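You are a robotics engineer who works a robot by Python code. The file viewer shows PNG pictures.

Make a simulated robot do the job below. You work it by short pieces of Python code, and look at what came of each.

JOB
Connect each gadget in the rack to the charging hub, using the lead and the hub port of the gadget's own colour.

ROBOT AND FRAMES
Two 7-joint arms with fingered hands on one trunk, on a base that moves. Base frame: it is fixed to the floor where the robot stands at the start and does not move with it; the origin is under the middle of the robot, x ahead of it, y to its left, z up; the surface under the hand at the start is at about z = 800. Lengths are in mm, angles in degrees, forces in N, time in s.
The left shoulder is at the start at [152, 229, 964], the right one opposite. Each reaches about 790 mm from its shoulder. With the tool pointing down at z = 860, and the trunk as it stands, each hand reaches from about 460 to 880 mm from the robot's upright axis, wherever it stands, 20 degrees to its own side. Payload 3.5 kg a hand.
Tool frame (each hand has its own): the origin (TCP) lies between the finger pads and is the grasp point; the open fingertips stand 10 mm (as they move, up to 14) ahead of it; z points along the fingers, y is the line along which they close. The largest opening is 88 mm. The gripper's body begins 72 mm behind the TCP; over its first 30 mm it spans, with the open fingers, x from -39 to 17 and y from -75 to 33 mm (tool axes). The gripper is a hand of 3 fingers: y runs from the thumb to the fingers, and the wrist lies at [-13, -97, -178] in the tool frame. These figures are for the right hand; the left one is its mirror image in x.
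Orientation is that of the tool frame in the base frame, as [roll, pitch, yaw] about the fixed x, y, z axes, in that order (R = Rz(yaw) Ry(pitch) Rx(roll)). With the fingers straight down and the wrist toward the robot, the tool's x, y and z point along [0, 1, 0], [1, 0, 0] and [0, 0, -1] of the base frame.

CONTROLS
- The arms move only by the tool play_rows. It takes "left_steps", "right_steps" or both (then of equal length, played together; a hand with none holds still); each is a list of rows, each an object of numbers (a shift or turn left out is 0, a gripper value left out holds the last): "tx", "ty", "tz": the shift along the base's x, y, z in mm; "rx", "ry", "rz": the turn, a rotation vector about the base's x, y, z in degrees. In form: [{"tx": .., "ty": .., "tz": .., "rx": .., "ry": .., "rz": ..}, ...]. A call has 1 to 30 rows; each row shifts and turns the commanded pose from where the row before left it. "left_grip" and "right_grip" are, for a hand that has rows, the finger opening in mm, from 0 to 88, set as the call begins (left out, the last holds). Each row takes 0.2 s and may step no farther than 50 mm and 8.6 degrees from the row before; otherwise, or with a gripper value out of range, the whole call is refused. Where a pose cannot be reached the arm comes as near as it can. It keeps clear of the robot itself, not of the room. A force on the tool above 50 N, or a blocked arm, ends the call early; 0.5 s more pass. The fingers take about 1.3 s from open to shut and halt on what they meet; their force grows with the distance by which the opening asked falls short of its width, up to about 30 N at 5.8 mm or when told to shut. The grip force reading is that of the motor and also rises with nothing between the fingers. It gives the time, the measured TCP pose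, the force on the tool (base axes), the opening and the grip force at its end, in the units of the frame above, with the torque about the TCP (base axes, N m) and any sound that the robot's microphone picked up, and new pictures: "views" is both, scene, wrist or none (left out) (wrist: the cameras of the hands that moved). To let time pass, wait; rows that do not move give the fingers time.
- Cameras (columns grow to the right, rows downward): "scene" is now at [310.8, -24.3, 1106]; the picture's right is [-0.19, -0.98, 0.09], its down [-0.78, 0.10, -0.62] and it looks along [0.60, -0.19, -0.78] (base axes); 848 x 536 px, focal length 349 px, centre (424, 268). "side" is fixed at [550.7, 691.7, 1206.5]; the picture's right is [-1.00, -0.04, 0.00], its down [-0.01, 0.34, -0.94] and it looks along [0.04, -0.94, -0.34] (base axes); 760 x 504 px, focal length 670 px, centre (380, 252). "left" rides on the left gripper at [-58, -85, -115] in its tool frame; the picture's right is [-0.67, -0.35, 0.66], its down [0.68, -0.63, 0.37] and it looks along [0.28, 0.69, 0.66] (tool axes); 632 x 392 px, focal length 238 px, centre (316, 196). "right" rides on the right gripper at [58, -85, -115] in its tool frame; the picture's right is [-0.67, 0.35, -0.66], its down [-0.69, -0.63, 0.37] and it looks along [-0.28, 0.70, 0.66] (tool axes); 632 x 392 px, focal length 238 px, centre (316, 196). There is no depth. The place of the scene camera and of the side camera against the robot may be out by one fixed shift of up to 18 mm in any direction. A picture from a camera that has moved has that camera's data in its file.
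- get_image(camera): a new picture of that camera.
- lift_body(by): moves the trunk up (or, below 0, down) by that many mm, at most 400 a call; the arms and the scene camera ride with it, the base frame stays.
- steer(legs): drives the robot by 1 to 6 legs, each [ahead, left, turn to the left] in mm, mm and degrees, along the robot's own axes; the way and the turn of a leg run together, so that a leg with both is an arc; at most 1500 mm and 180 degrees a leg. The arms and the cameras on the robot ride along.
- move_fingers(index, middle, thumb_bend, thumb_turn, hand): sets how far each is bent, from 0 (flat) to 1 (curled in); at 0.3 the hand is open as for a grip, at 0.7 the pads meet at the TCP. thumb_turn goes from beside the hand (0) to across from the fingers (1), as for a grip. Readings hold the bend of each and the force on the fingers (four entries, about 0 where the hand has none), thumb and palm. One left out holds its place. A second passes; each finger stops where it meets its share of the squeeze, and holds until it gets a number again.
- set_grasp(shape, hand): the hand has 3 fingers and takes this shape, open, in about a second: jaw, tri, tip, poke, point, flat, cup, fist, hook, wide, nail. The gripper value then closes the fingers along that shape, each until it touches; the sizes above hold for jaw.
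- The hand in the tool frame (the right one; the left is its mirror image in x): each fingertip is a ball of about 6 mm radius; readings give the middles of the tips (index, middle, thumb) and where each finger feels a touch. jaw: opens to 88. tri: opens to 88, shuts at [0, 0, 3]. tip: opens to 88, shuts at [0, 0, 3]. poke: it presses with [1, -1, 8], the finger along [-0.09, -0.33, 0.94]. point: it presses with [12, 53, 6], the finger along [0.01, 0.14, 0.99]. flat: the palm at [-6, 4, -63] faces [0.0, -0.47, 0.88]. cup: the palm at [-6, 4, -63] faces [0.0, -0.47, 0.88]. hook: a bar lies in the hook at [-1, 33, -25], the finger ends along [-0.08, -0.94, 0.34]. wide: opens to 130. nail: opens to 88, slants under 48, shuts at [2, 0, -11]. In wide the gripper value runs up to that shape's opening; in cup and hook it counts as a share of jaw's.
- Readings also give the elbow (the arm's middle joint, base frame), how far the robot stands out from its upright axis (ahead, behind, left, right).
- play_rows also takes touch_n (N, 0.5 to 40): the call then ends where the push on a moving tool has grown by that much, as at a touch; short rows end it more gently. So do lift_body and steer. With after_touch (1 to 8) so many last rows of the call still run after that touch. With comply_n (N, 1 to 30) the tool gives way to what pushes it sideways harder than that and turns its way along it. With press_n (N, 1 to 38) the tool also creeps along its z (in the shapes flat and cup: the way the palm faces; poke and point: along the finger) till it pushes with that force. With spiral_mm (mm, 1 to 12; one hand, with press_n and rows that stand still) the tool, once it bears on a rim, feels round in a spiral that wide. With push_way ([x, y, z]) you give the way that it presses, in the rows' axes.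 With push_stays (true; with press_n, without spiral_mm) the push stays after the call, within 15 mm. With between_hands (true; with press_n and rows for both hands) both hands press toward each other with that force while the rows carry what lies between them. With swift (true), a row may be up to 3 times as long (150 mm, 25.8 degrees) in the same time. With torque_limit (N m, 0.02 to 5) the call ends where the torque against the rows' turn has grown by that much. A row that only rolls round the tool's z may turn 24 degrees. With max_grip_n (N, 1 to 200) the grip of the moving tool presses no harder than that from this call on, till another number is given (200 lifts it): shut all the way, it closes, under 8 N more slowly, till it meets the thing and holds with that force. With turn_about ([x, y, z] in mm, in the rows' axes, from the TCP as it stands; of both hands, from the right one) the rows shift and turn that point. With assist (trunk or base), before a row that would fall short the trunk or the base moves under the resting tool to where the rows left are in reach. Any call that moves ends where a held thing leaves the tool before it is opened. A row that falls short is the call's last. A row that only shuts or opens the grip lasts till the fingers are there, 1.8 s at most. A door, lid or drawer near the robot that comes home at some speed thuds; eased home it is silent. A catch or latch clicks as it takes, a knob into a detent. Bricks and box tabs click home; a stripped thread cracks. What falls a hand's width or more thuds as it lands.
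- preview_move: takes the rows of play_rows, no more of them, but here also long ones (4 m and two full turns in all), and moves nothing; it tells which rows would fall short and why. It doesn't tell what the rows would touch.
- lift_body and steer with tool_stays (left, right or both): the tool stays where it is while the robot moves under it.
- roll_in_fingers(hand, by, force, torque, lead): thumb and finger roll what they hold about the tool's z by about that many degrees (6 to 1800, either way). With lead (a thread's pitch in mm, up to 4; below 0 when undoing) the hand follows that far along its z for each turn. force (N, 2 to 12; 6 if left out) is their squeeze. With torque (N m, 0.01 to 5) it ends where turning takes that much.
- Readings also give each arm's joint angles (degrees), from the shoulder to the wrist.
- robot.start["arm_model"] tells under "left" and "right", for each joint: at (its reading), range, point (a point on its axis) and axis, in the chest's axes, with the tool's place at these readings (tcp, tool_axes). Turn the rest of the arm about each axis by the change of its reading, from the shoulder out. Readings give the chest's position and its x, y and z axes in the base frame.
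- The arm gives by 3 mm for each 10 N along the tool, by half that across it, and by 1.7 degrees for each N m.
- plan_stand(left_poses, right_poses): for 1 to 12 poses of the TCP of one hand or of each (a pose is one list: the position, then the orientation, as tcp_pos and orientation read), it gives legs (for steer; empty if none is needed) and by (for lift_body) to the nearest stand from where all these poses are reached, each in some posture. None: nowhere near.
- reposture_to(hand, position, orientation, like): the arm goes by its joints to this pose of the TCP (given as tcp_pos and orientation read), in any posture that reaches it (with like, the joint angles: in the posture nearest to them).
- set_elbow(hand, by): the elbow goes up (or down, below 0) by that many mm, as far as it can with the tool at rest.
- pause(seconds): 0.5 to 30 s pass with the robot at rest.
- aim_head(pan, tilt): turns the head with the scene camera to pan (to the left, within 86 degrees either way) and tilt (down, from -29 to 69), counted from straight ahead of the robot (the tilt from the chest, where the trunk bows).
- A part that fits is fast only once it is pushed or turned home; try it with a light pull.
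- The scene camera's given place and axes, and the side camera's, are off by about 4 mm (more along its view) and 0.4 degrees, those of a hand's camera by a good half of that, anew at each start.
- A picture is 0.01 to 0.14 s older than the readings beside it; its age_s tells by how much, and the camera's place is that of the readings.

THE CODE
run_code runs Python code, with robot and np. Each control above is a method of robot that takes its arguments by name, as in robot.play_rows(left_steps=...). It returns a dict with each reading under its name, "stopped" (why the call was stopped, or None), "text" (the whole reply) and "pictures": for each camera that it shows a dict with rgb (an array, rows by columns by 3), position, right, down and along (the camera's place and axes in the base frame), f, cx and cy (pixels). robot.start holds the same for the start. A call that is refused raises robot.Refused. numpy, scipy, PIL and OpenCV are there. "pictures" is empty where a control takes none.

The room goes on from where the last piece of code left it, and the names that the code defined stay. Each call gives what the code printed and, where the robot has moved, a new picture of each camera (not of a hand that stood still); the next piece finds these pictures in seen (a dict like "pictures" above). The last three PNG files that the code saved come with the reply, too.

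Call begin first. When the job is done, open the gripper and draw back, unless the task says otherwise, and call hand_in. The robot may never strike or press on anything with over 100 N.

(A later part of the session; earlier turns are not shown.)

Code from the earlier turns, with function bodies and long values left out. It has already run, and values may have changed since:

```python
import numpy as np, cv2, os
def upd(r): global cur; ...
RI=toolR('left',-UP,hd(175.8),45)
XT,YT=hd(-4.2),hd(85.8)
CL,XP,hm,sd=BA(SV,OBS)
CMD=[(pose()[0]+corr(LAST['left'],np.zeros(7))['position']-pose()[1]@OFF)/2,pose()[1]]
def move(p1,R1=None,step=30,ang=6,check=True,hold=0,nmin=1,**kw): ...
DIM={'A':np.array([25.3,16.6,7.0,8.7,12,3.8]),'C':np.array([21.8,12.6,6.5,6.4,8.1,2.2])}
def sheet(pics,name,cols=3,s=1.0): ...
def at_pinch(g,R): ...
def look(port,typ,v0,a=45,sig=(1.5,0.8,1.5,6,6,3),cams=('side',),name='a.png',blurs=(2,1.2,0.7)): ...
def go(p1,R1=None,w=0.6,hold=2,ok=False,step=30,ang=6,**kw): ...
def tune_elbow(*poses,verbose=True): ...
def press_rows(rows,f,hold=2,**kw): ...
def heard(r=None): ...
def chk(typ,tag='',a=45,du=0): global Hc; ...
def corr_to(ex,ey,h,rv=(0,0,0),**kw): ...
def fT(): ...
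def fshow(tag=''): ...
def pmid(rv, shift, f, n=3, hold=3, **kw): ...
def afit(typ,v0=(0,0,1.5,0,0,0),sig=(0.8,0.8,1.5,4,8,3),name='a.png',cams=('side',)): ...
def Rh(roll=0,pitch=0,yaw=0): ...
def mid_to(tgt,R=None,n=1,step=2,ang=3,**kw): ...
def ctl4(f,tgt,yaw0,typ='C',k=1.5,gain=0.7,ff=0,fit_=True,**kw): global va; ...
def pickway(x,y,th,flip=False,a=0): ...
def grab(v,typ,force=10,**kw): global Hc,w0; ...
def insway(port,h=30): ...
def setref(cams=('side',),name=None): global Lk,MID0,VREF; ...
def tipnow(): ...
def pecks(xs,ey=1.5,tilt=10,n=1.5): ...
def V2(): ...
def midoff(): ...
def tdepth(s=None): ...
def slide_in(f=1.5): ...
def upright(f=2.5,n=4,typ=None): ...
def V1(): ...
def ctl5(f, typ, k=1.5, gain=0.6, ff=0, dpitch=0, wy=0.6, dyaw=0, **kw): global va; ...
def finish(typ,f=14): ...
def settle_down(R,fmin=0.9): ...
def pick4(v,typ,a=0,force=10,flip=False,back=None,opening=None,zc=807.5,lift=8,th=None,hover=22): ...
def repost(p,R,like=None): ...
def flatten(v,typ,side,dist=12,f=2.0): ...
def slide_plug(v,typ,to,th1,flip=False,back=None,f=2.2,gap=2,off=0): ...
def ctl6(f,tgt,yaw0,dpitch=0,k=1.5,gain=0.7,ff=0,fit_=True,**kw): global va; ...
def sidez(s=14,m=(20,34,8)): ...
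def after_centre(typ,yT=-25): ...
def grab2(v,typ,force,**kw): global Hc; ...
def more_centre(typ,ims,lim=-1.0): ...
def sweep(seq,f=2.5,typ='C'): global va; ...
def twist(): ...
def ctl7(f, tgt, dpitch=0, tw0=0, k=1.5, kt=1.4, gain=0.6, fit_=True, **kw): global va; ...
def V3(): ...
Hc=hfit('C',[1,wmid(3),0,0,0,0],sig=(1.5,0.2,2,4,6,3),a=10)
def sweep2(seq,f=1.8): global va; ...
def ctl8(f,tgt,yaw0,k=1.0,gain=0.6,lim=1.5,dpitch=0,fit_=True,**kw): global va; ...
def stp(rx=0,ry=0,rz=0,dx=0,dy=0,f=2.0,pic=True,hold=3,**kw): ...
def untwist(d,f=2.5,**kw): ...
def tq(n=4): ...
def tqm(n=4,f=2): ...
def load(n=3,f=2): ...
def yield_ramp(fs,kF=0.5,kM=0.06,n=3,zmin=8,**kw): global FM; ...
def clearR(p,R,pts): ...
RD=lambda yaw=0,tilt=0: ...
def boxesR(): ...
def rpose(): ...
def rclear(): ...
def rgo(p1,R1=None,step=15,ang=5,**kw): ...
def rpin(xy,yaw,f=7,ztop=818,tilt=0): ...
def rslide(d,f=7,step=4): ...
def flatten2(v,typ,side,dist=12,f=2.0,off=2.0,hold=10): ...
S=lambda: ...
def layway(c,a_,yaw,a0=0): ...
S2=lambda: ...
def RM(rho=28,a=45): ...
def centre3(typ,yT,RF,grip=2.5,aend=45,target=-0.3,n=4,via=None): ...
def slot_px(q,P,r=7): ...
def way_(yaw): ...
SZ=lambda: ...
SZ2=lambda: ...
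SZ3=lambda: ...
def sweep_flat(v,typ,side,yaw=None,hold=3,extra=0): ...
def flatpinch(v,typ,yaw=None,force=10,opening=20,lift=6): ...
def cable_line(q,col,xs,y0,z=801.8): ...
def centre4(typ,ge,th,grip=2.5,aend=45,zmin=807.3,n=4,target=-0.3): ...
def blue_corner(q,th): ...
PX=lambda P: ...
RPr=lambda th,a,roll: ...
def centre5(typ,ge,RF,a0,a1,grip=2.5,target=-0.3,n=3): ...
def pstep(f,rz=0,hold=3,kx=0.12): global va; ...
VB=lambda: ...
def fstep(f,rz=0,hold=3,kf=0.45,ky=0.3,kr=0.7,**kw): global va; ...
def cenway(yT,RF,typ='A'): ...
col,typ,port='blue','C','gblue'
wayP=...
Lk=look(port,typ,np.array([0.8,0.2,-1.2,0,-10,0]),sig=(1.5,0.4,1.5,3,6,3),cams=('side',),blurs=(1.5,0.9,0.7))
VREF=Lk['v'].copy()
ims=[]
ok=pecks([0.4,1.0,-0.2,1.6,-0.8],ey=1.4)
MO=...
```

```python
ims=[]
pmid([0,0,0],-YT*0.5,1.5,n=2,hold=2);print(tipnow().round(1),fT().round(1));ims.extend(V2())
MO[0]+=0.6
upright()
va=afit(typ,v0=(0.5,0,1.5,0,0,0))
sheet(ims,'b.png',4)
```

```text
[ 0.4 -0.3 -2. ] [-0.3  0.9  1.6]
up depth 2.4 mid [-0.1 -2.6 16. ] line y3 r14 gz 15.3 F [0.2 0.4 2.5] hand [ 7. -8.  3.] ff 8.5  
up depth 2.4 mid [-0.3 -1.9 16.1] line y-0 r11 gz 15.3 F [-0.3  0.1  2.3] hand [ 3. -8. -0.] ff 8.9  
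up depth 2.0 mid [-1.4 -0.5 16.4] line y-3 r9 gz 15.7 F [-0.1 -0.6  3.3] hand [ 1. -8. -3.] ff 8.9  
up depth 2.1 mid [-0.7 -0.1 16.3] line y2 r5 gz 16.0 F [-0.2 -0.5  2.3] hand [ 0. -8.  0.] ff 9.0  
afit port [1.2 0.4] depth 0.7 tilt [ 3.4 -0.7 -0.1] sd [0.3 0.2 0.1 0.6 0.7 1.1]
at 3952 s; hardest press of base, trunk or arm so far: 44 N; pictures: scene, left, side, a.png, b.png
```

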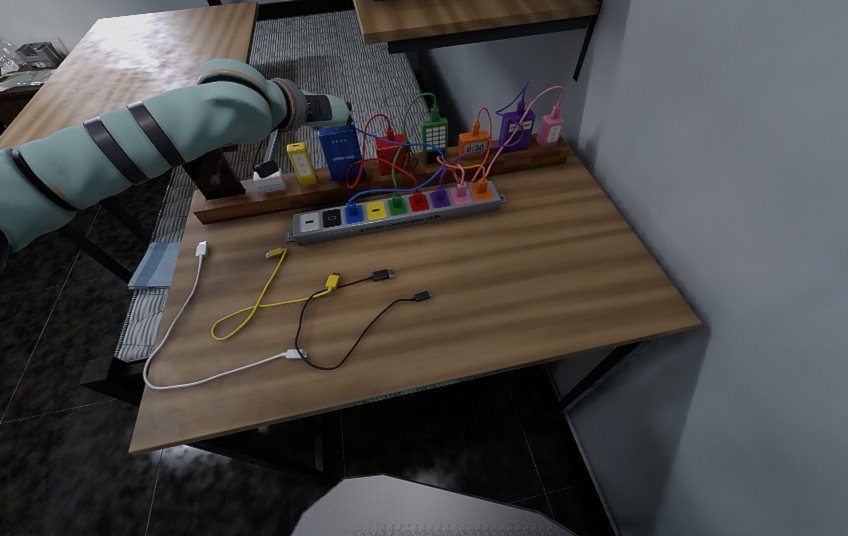

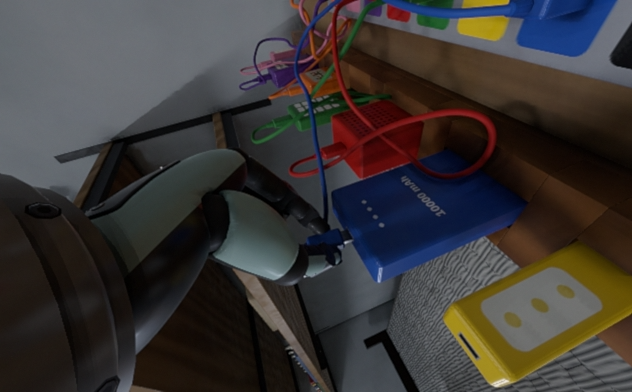

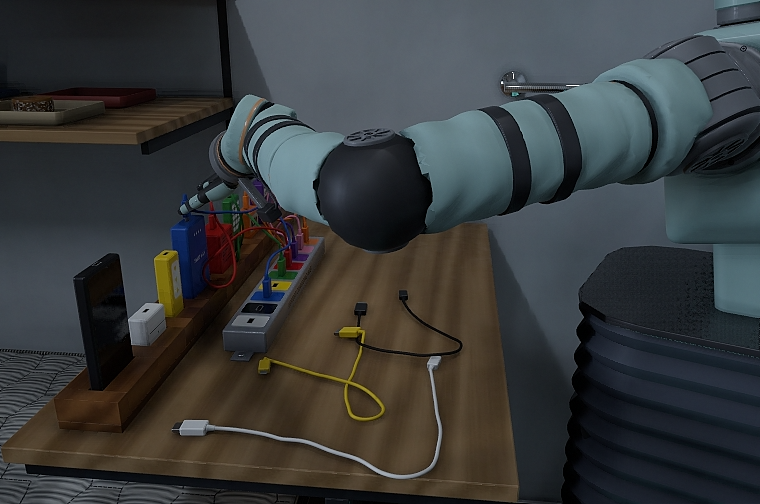

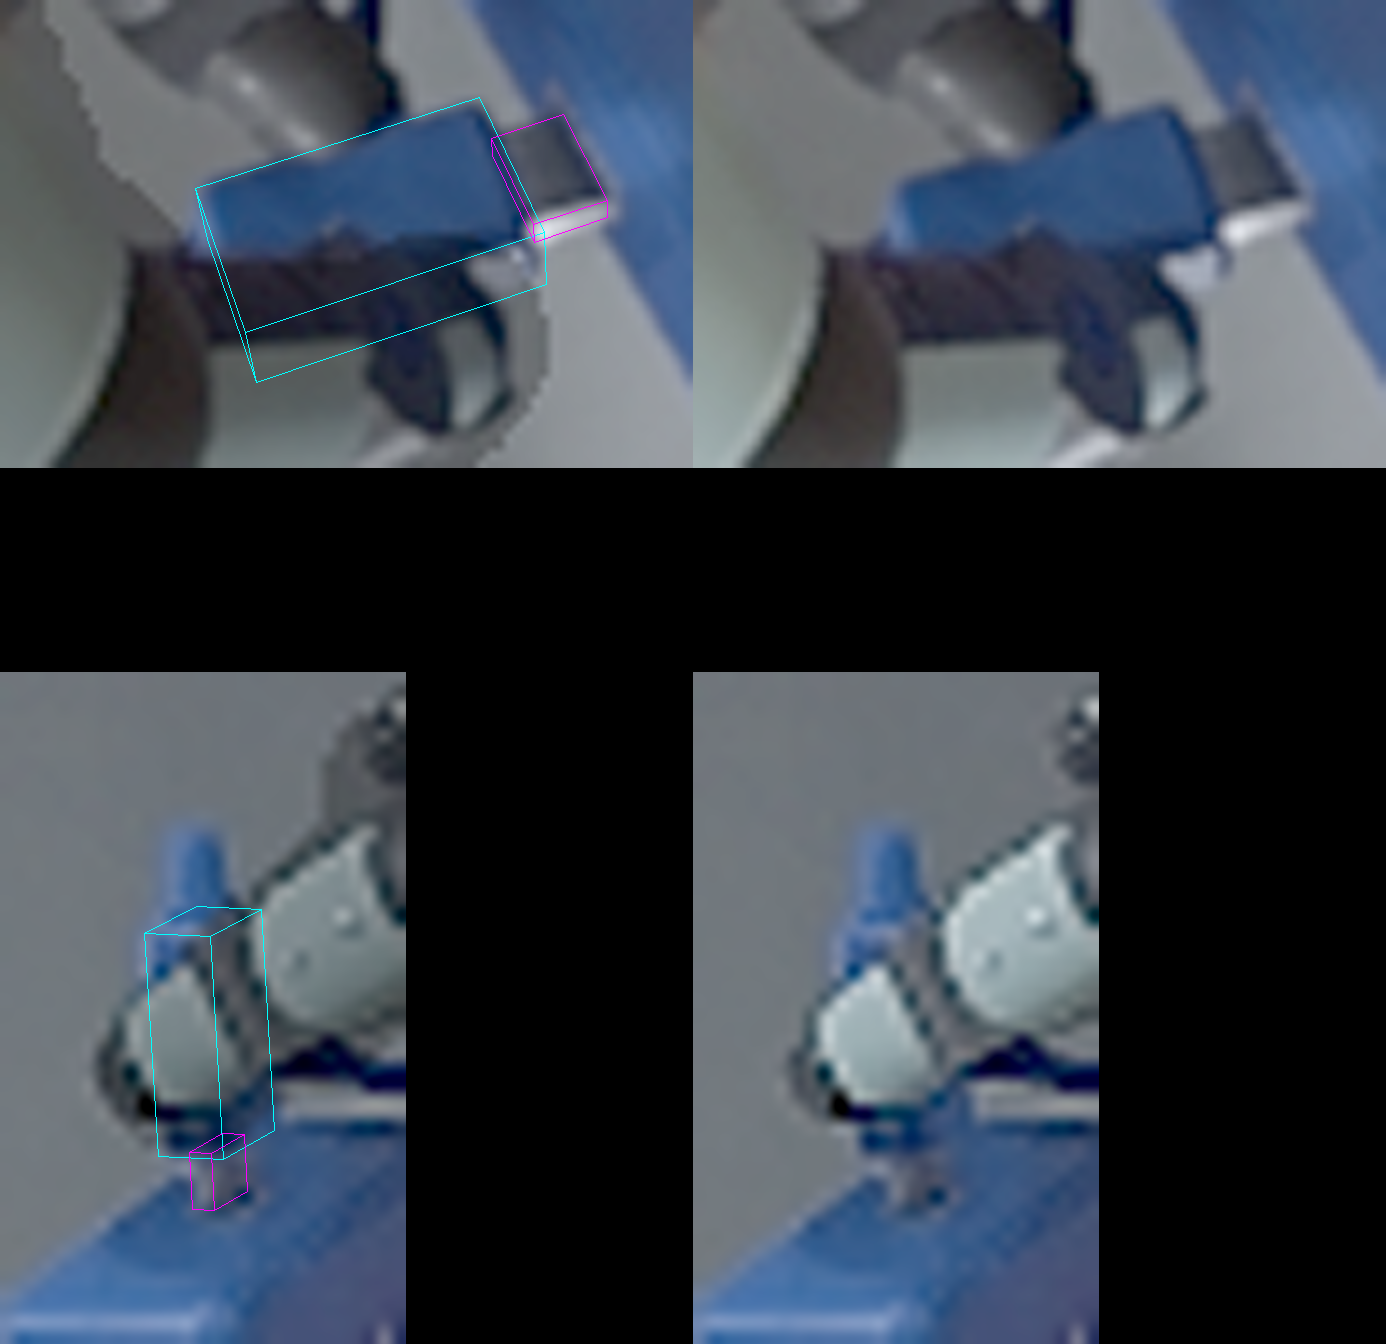

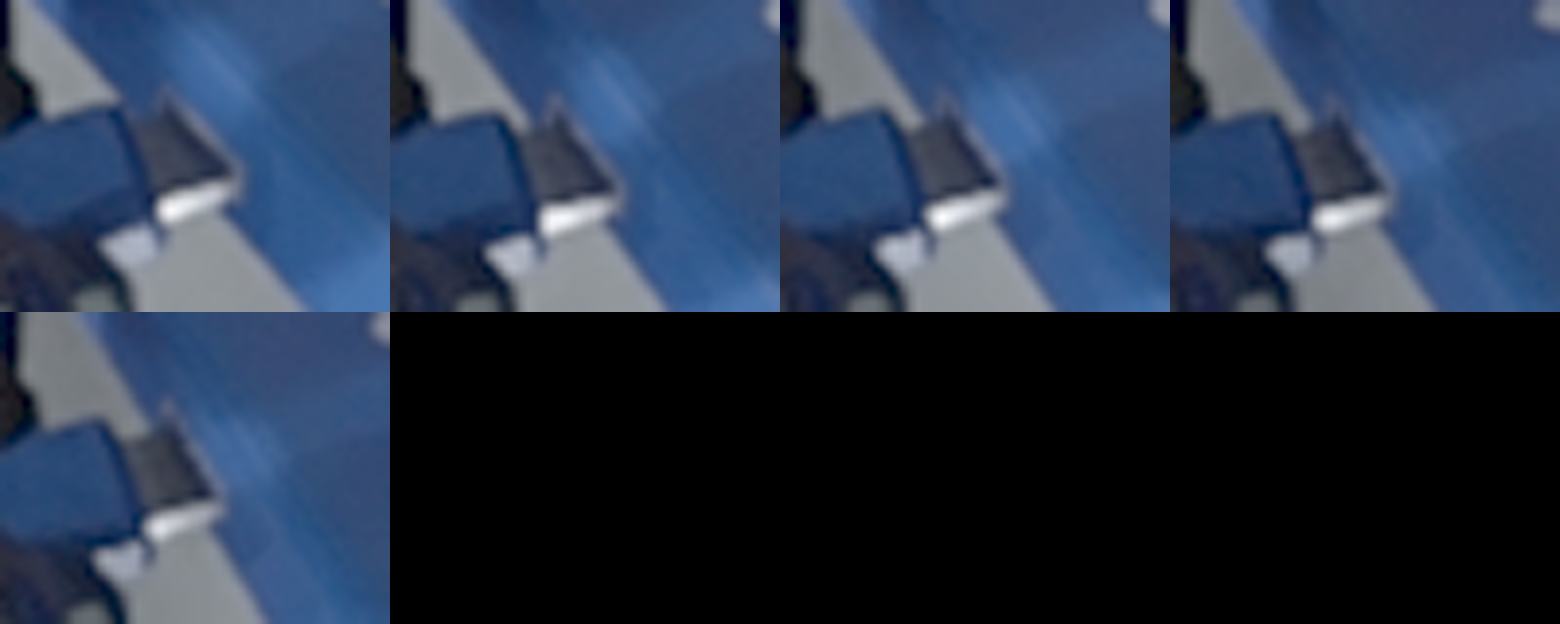

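```python
ims=[]
for rx,rz,f in ((-2.5,2,2.5),(-2,-4,3),(-1,2,3.5)):
    stp(rx=rx,rz=rz,dy=0.15,f=f,pic=False);ims.extend(V2())
    va=afit(typ,v0=np.r_[0.9,0,va[2],va[3:]*0.5],sig=(0.6,0.6,1.5,4,6,3),name='a.png')
    if fT()[1]>1.0: break
sheet(ims,'b.png',4)
```

```text
(-2.5,0.0,2.0|0.0,0.1) f2.5 tw 2.4 mid [-0.9  0.3 15.7] line y1 r5 gz 15.0 F [ 0.6 -0.1  2.7] hand [-2. -8.  2.] ff 8.9  
afit port [1.4 0.5] depth 0.6 tilt [ 3.5 -1.2  2.1] sd [0.2 0.2 0.1 0.7 0.8 1.1]
(-2.0,0.0,-4.0|0.0,0.1) f3.0 tw 2.4 mid [-0.   0.4 16.1] line y-3 r3 gz 15.5 F [-0.5 -0.4  2.7] hand [-4. -8. -2.] ff 9.0  
afit port [0.9 0.8] depth 0.8 tilt [4.1 2.7 1.7] sd [0.3 0.2 0.1 0.9 1.  1.2]
(-1.0,0.0,2.0|0.0,0.1) f3.5 tw 2.4 mid [-1.3  1.1 15.4] line y-1 r2 gz 14.8 F [-0.1  0.4  2.9] hand [-5. -8.  0.] ff 8.9  
afit port [0.8 0.7] depth 0.8 tilt [4.8 2.1 2.5] sd [0.3 0.2 0.1 0.8 0.9 1.1]
at 3957 s; hardest press of base, trunk or arm so far: 44 N; pictures: scene, left, side, a.png, b.png
```

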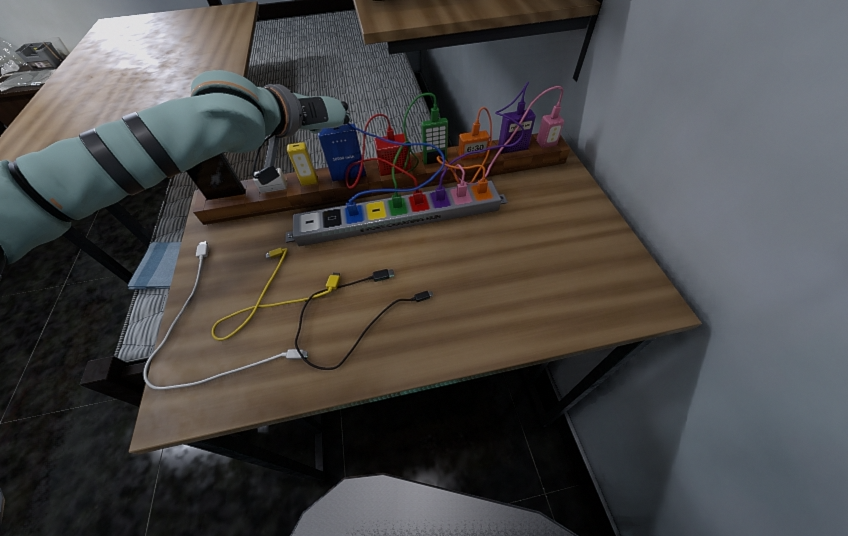

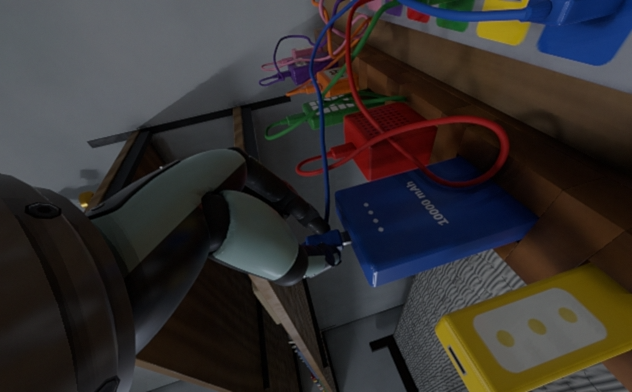

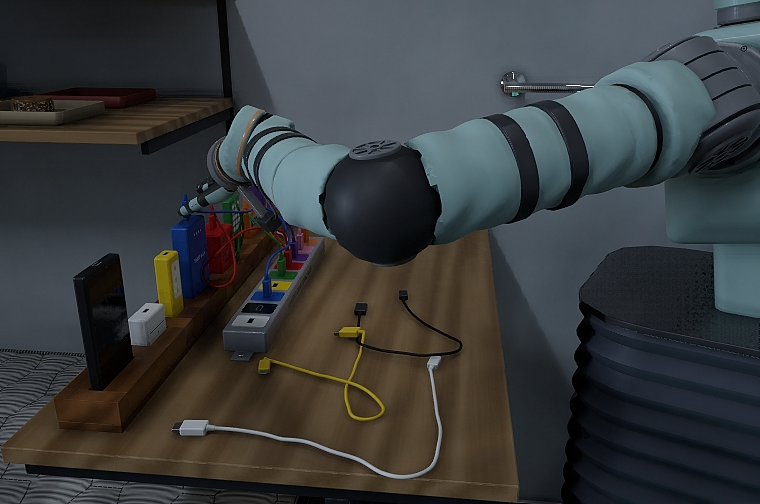

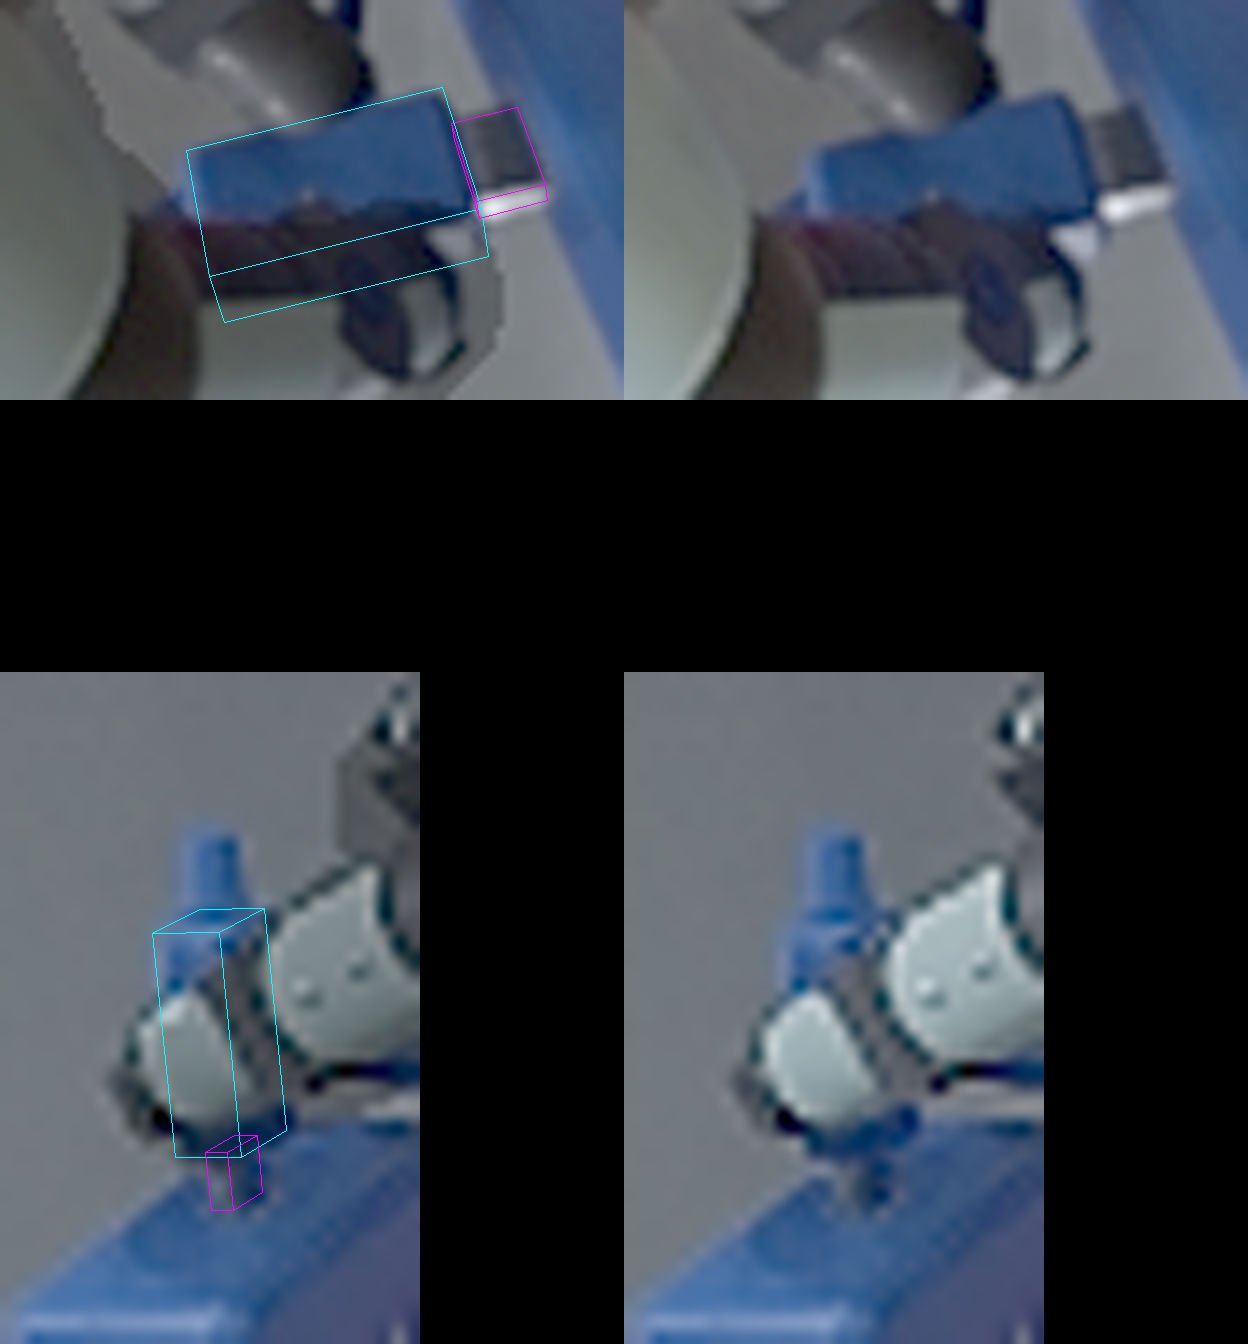

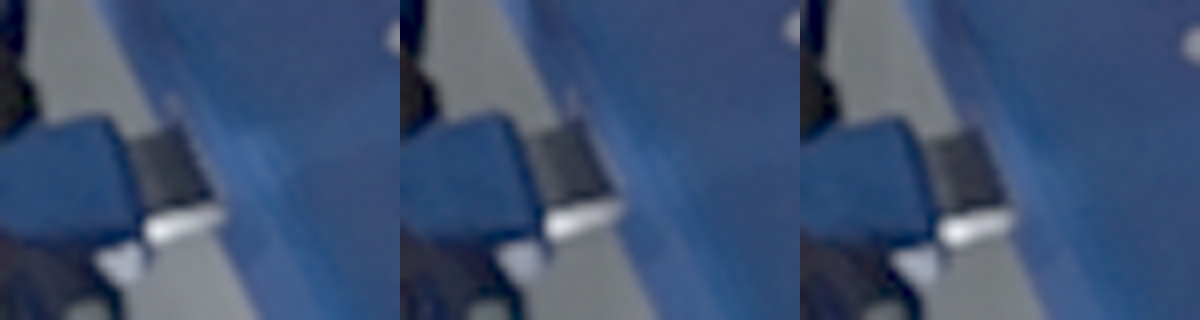

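```python
ims=[]
for rx,dy,f in ((0,-0.5,1.2),(0,-0.5,1.2),(-1,-0.4,1.2),(-1,0.3,2.2)):
    stp(rx=rx,dy=dy,f=f,pic=False,hold=4);ims.extend(V2())
    va=afit(typ,v0=np.r_[0.9,0,va[2],va[3:]*0.5],sig=(0.6,0.6,1.5,4,6,3),name='a.png')
    if va[2]>1.6: break
sheet(ims,'b.png',4)
```

```text
(0.0,0.0,0.0|0.0,-0.5) f1.2 tw 2.4 mid [-0.1  1.2 16.5] line y-2 r2 gz 15.8 F [-0.3  0.3  1.3] hand [-5. -8.  0.] ff 8.8  
afit port [0.9 0.8] depth 0.7 tilt [2.5 2.1 2.5] sd [0.3 0.2 0.1 0.8 0.9 1.1]
(0.0,0.0,0.0|0.0,-0.5) f1.2 tw 1.4 mid [-0.7  0.4 16.2] line y1 r0 gz 15.8 F [0.2 0.6 0.7] hand [-5. -8.  0.] ff 8.5  
afit port [0.8 0.8] depth 0.7 tilt [3.6 2.2 2.9] sd [0.3 0.2 0.1 0.8 0.9 1.1]
(-1.0,0.0,0.0|0.0,-0.4) f1.2 tw 2.0 mid [-0.5 -0.1 16.1] line y-0 r1 gz 15.5 F [-0.2  1.   1.5] hand [-6. -8.  1.] ff 8.3  
afit port [0.8 0. ] depth 0.5 tilt [3.3 2.6 3.1] sd [0.3 0.2 0.1 0.8 0.8 1.2]
(-1.0,0.0,0.0|0.0,0.3) f2.2 tw 2.0 mid [-0.6  0.7 15.6] line y-0 r-1 gz 15.0 F [-0.2  0.9  2.2] hand [-7. -8.  1.] ff 8.5  
afit port [0.9 0.6] depth 0.6 tilt [3.3 1.8 3.2] sd [0.3 0.2 0.1 0.8 0.9 1.1]
at 3963 s; hardest press of base, trunk or arm so far: 44 N; pictures: scene, side, a.png, b.png
```

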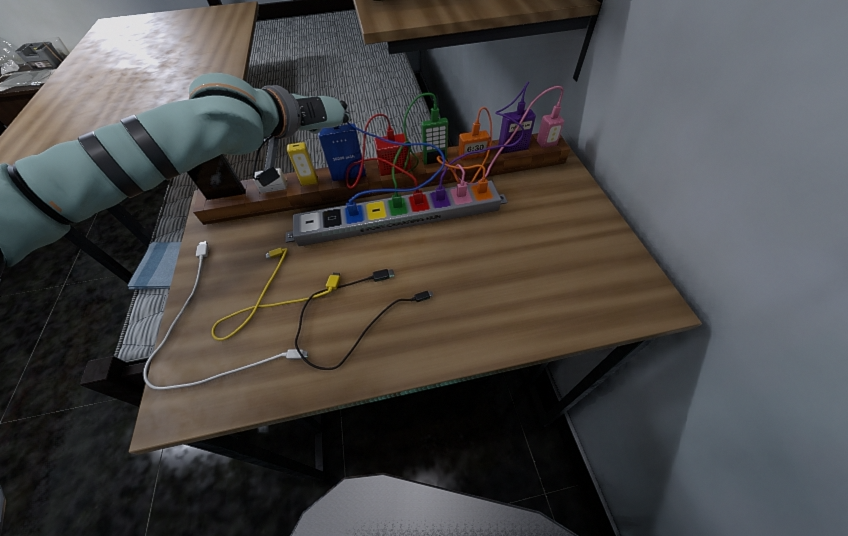

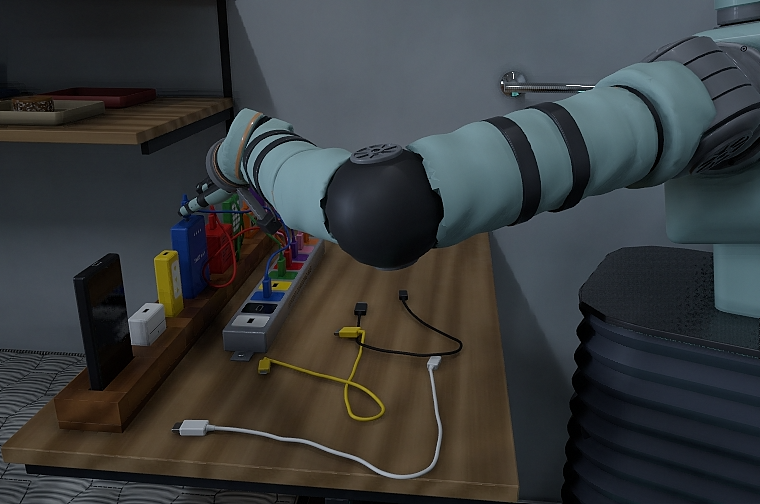

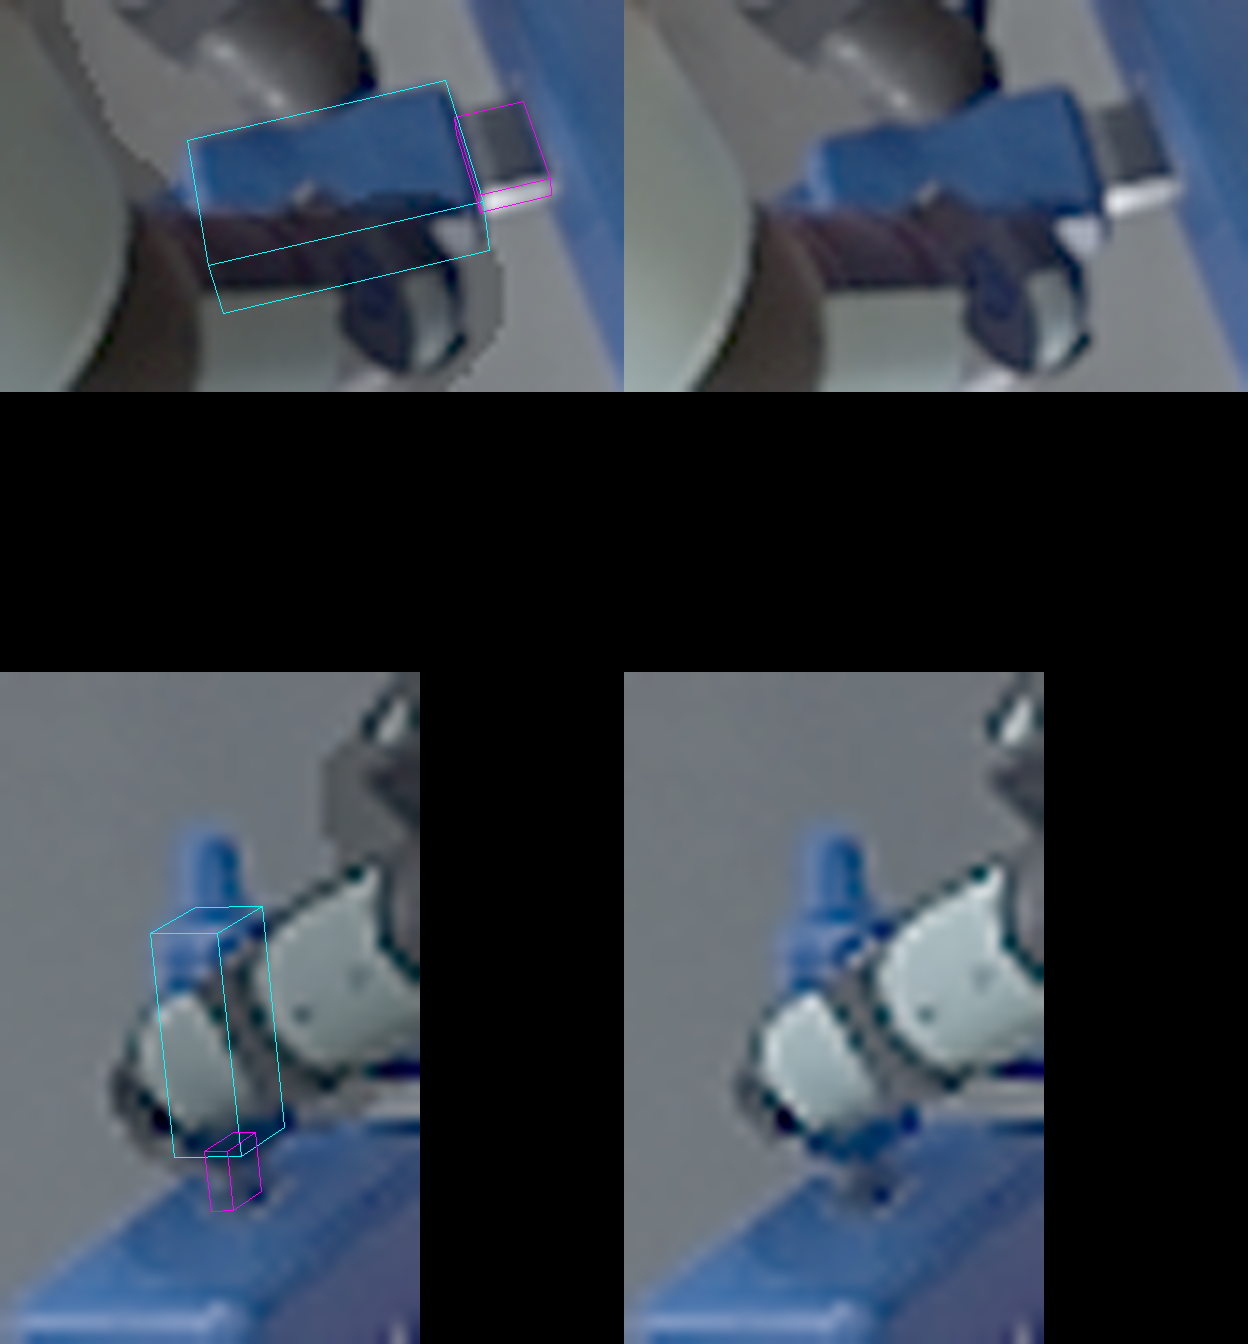

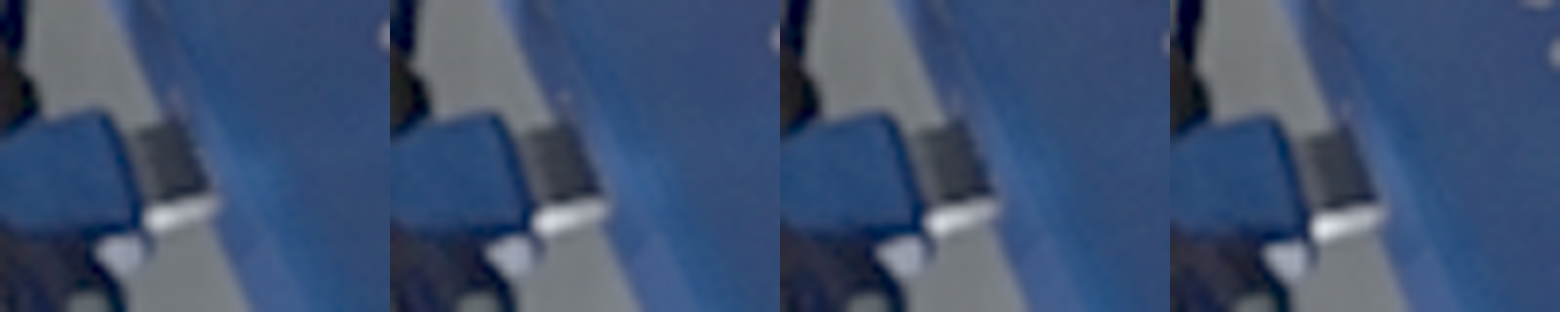

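```python
ims=[]
press_rows([],3,hold=4,left_grip=0,max_grip_n=7);fshow('eased')
va=afit(typ,v0=np.r_[0.9,0,va[2],va[3:]*0.5],sig=(0.6,0.6,1.5,4,6,3),name=None)
for i in range(6):
    if ctl5(3.5,typ,dpitch=4,wy=0.4,k=1.2,gain=0.5) or abs(va[4])>9 or abs(va[3])>8 or va[0]<-1.2: break
sheet(ims,'b.png',3);print(cur['left_joint angles'],cur['left_elbow'])
```

```text
eased mid [-1.2  0.1 16.4] line y-1 r-2 gz 15.5 F [-0.   1.   2.3] hand [-7. -8.  1.] ff 6.9  
afit port [ 0.8 -0.2] depth 0.4 tilt [5.9 6.6 3.6] sd [0.3 0.2 0.1 0.8 0.9 1.1]
f3.5 mid [-1.5  0.7 15.2] line y-4 r2 gz 13.7 F [ 0.2 -0.3  3.3] hand [-7. -4. -1.] ff 7.5  
afit port [0.8 0.3] depth 1.1 tilt [ 2.9 -0.6  4.3] sd [0.3 0.3 0.1 0.9 0.9 1. ]
f3.5 mid [-1.4  1.  15.4] line y-6 r1 gz 13.9 F [0.6 0.2 3.5] hand [-8.  0. -2.] ff 7.6  
afit port [0.7 0.5] depth 1.3 tilt [ 1.2 -1.5  3.3] sd [0.3 0.3 0.1 0.9 0.9 0.9]
f3.5 mid [-0.9  1.2 14.9] line y-7 r0 gz 13.4 F [0.5 0.1 3.4] hand [-8.  4. -3.] ff 7.6  
afit port [0.7 0.9] depth 1.4 tilt [-1.8 -4.5  3.8] sd [0.3 0.3 0.2 1.1 0.9 0.9]
f3.5 mid [-0.3  0.9 14.9] line y-9 r0 gz 13.4 F [ 0.7 -0.4  3.9] hand [-8.  8. -4.] ff 7.9  
afit port [0.3 1.7] depth 1.3 tilt [-2.4 -3.2  4.4] sd [0.3 0.3 0.2 1.2 1.  0.8]
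f3.5 mid [-1.2  0.7 14.3] line y-10 r-4 gz 13.5 F [0.5 0.3 3.5] hand [-8. 13. -6.] ff 7.7  
afit port [-1.1  1.3] depth 0.6 tilt [1.3 1.1 5.3] sd [0.3 0.3 0.2 1.3 1.2 0.7]
f3.5 mid [-1.6  1.2 14.3] line y-10 r-2 gz 14.0 F [ 0.5 -0.1  3.6] hand [-7. 17. -8.] ff 8.0  
afit port [-2.1  0.8] depth -0.2 tilt [1.3 3.2 4.1] sd [0.3 0.3 0.2 1.3 1.1 0.7]
[66.6, 66.5, -47.9, 76.3, 119.9, -52.5, -54.0] [576.2, 164.7, 1086.2]
at 3977 s; hardest press of base, trunk or arm so far: 44 N; pictures: scene, left, side, b.png
```

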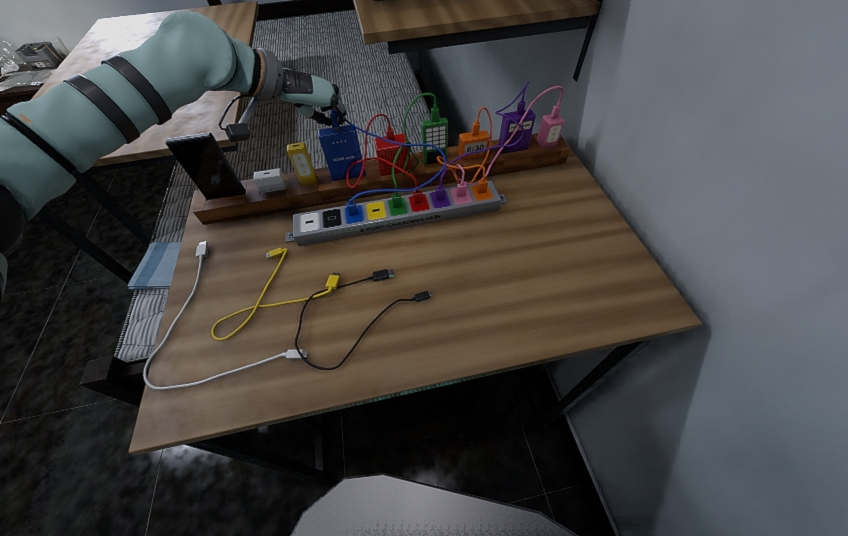

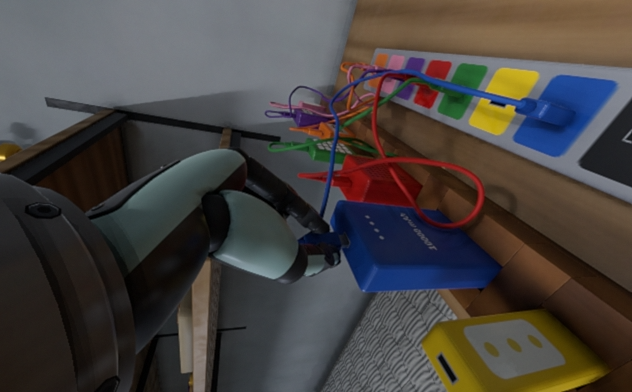

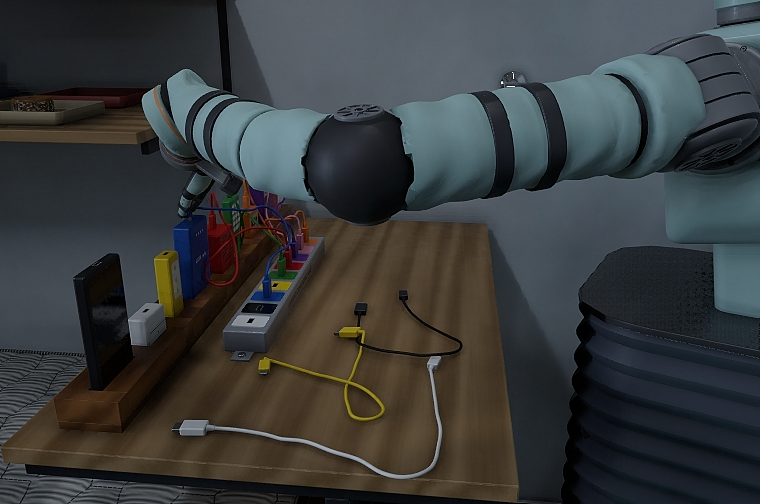

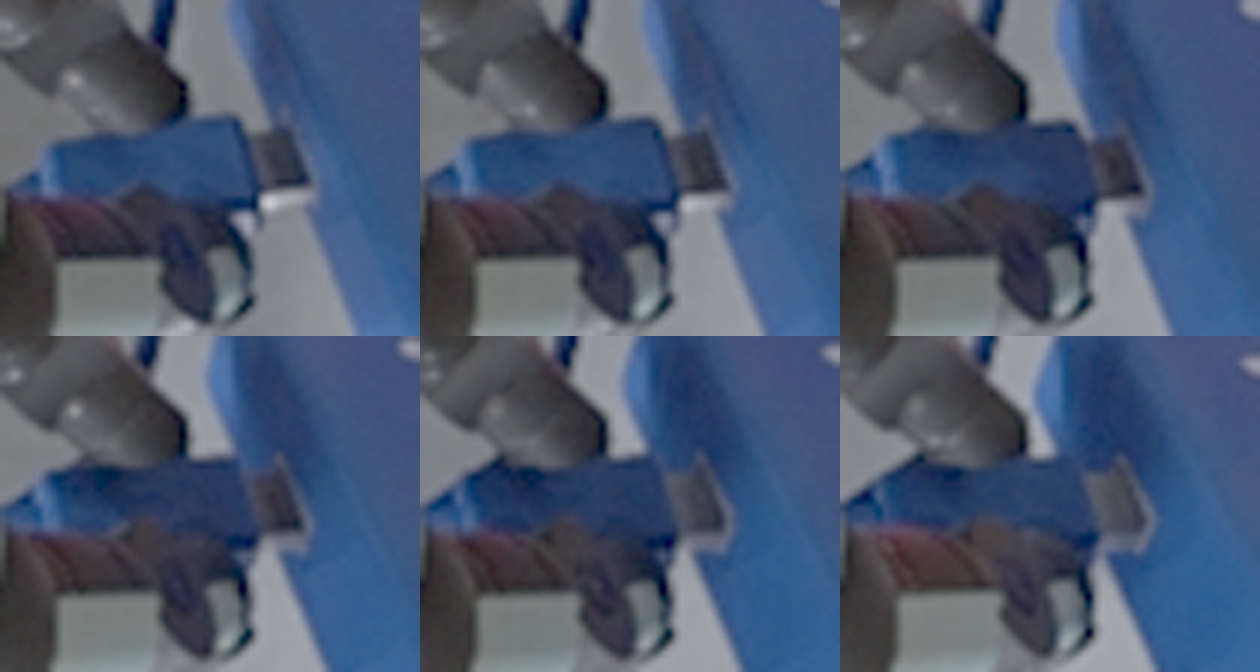

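```python
ims=[]
press_rows([],3,hold=4,left_grip=0,max_grip_n=11);fshow('firm')
va=afit(typ,v0=np.r_[-1,0.8,1,0,0,0],sig=(1,1,1.5,4,6,3),name='a.png');ims.extend(V1())
def gstep(f,rz=0,hold=3,kf=0.35,kt=0.1,ky=0.07,kr=1.0,cams=('side',),**kw):
    global va
    F=fT()
    stp(dx=float(np.clip(kf*F[0]-kt*va[4],-0.7,0.7)),dy=float(np.clip(ky*va[3],-0.4,0.4)),rx=float(np.clip(kr*F[1],-1.5,1.5)),rz=rz,f=f,pic=False,hold=hold,**kw);h_=heard()
    va=afit(typ,v0=np.r_[va[:2]*0.7,min(va[2]+(3 if h_ else 0),DIM[typ][3]-0.5),va[3]*0.3,va[4]*0.5,0],cams=cams,sig=(0.9,0.8,1.5,4,6,3),name='a.png');ims.extend(V1())
    return bool(h_)
for f,rz in ((5,2),(7.5,1),(9.5,-1),(11.3,1)):
    done=gstep(f,rz)
    if done or abs(va[4])>9 or abs(va[3])>8: break
sheet(ims,'b.png',3);print(done)
```

```text
firm mid [-3.1  0.  14.7] line y-12 r1 gz 14.1 F [ 0.5 -0.3  3.5] hand [-7. 17. -8.] ff 11.2  
afit port [-3.  1.] depth -0.2 tilt [1.8 3.3 3.1] sd [0.3 0.4 0.3 1.5 1.2 0.9]
(-0.3,0.0,2.0|-0.2,0.1) f5.0 tw 3.5 mid [-3.1  0.3 14.9] line y-10 r1 gz 14.2 F [ 0.2 -0.7  4.9] hand [-8. 17. -6.] ff 11.2  
afit port [-3.4  1.1] depth -0.2 tilt [2.4 4.3 3.5] sd [0.3 0.3 0.3 1.4 1.3 0.8]
(-0.7,0.0,1.0|-0.3,0.2) f7.5 tw 4.6 mid [-2.2 -0.4 12.9] line y-12 r2 gz 11.9 F [ 1.  -0.3  6.8] hand [-9. 16. -5.] ff 11.0  
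afit port [-3.3  2. ] depth -0.2 tilt [1.3 2.5 6. ] sd [0.3 0.3 0.3 1.3 1.2 0.8]
(-0.3,0.0,-1.0|0.1,0.1) f9.5 tw 5.7 mid [-2.2 -0.5 13.1] line y-17 r1 gz 12.2 F [ 1.1 -0.8  8.6] hand [-9. 17. -6.] ff 11.0  
afit port [-3.3  1.5] depth -0.4 tilt [0.6 0.2 1.6] sd [0.3 0.3 0.3 1.7 1.6 0.9]
(-0.8,0.0,1.0|0.4,0.0) f11.3 tw 7.2 mid [-2.2 -1.2 12.6] line y-19 r6 gz 10.9 F [ 1.3 -1.1  9.8] hand [-10.  16.  -5.] ff 11.5  
afit port [-3.3  1.5] depth -0.4 tilt [1.5 0.5 3.2] sd [0.3 0.4 0.2 2.2 2.  1. ]
False
at 3983 s; hardest press of base, trunk or arm so far: 44 N; pictures: scene, left, side, a.png, b.png
```

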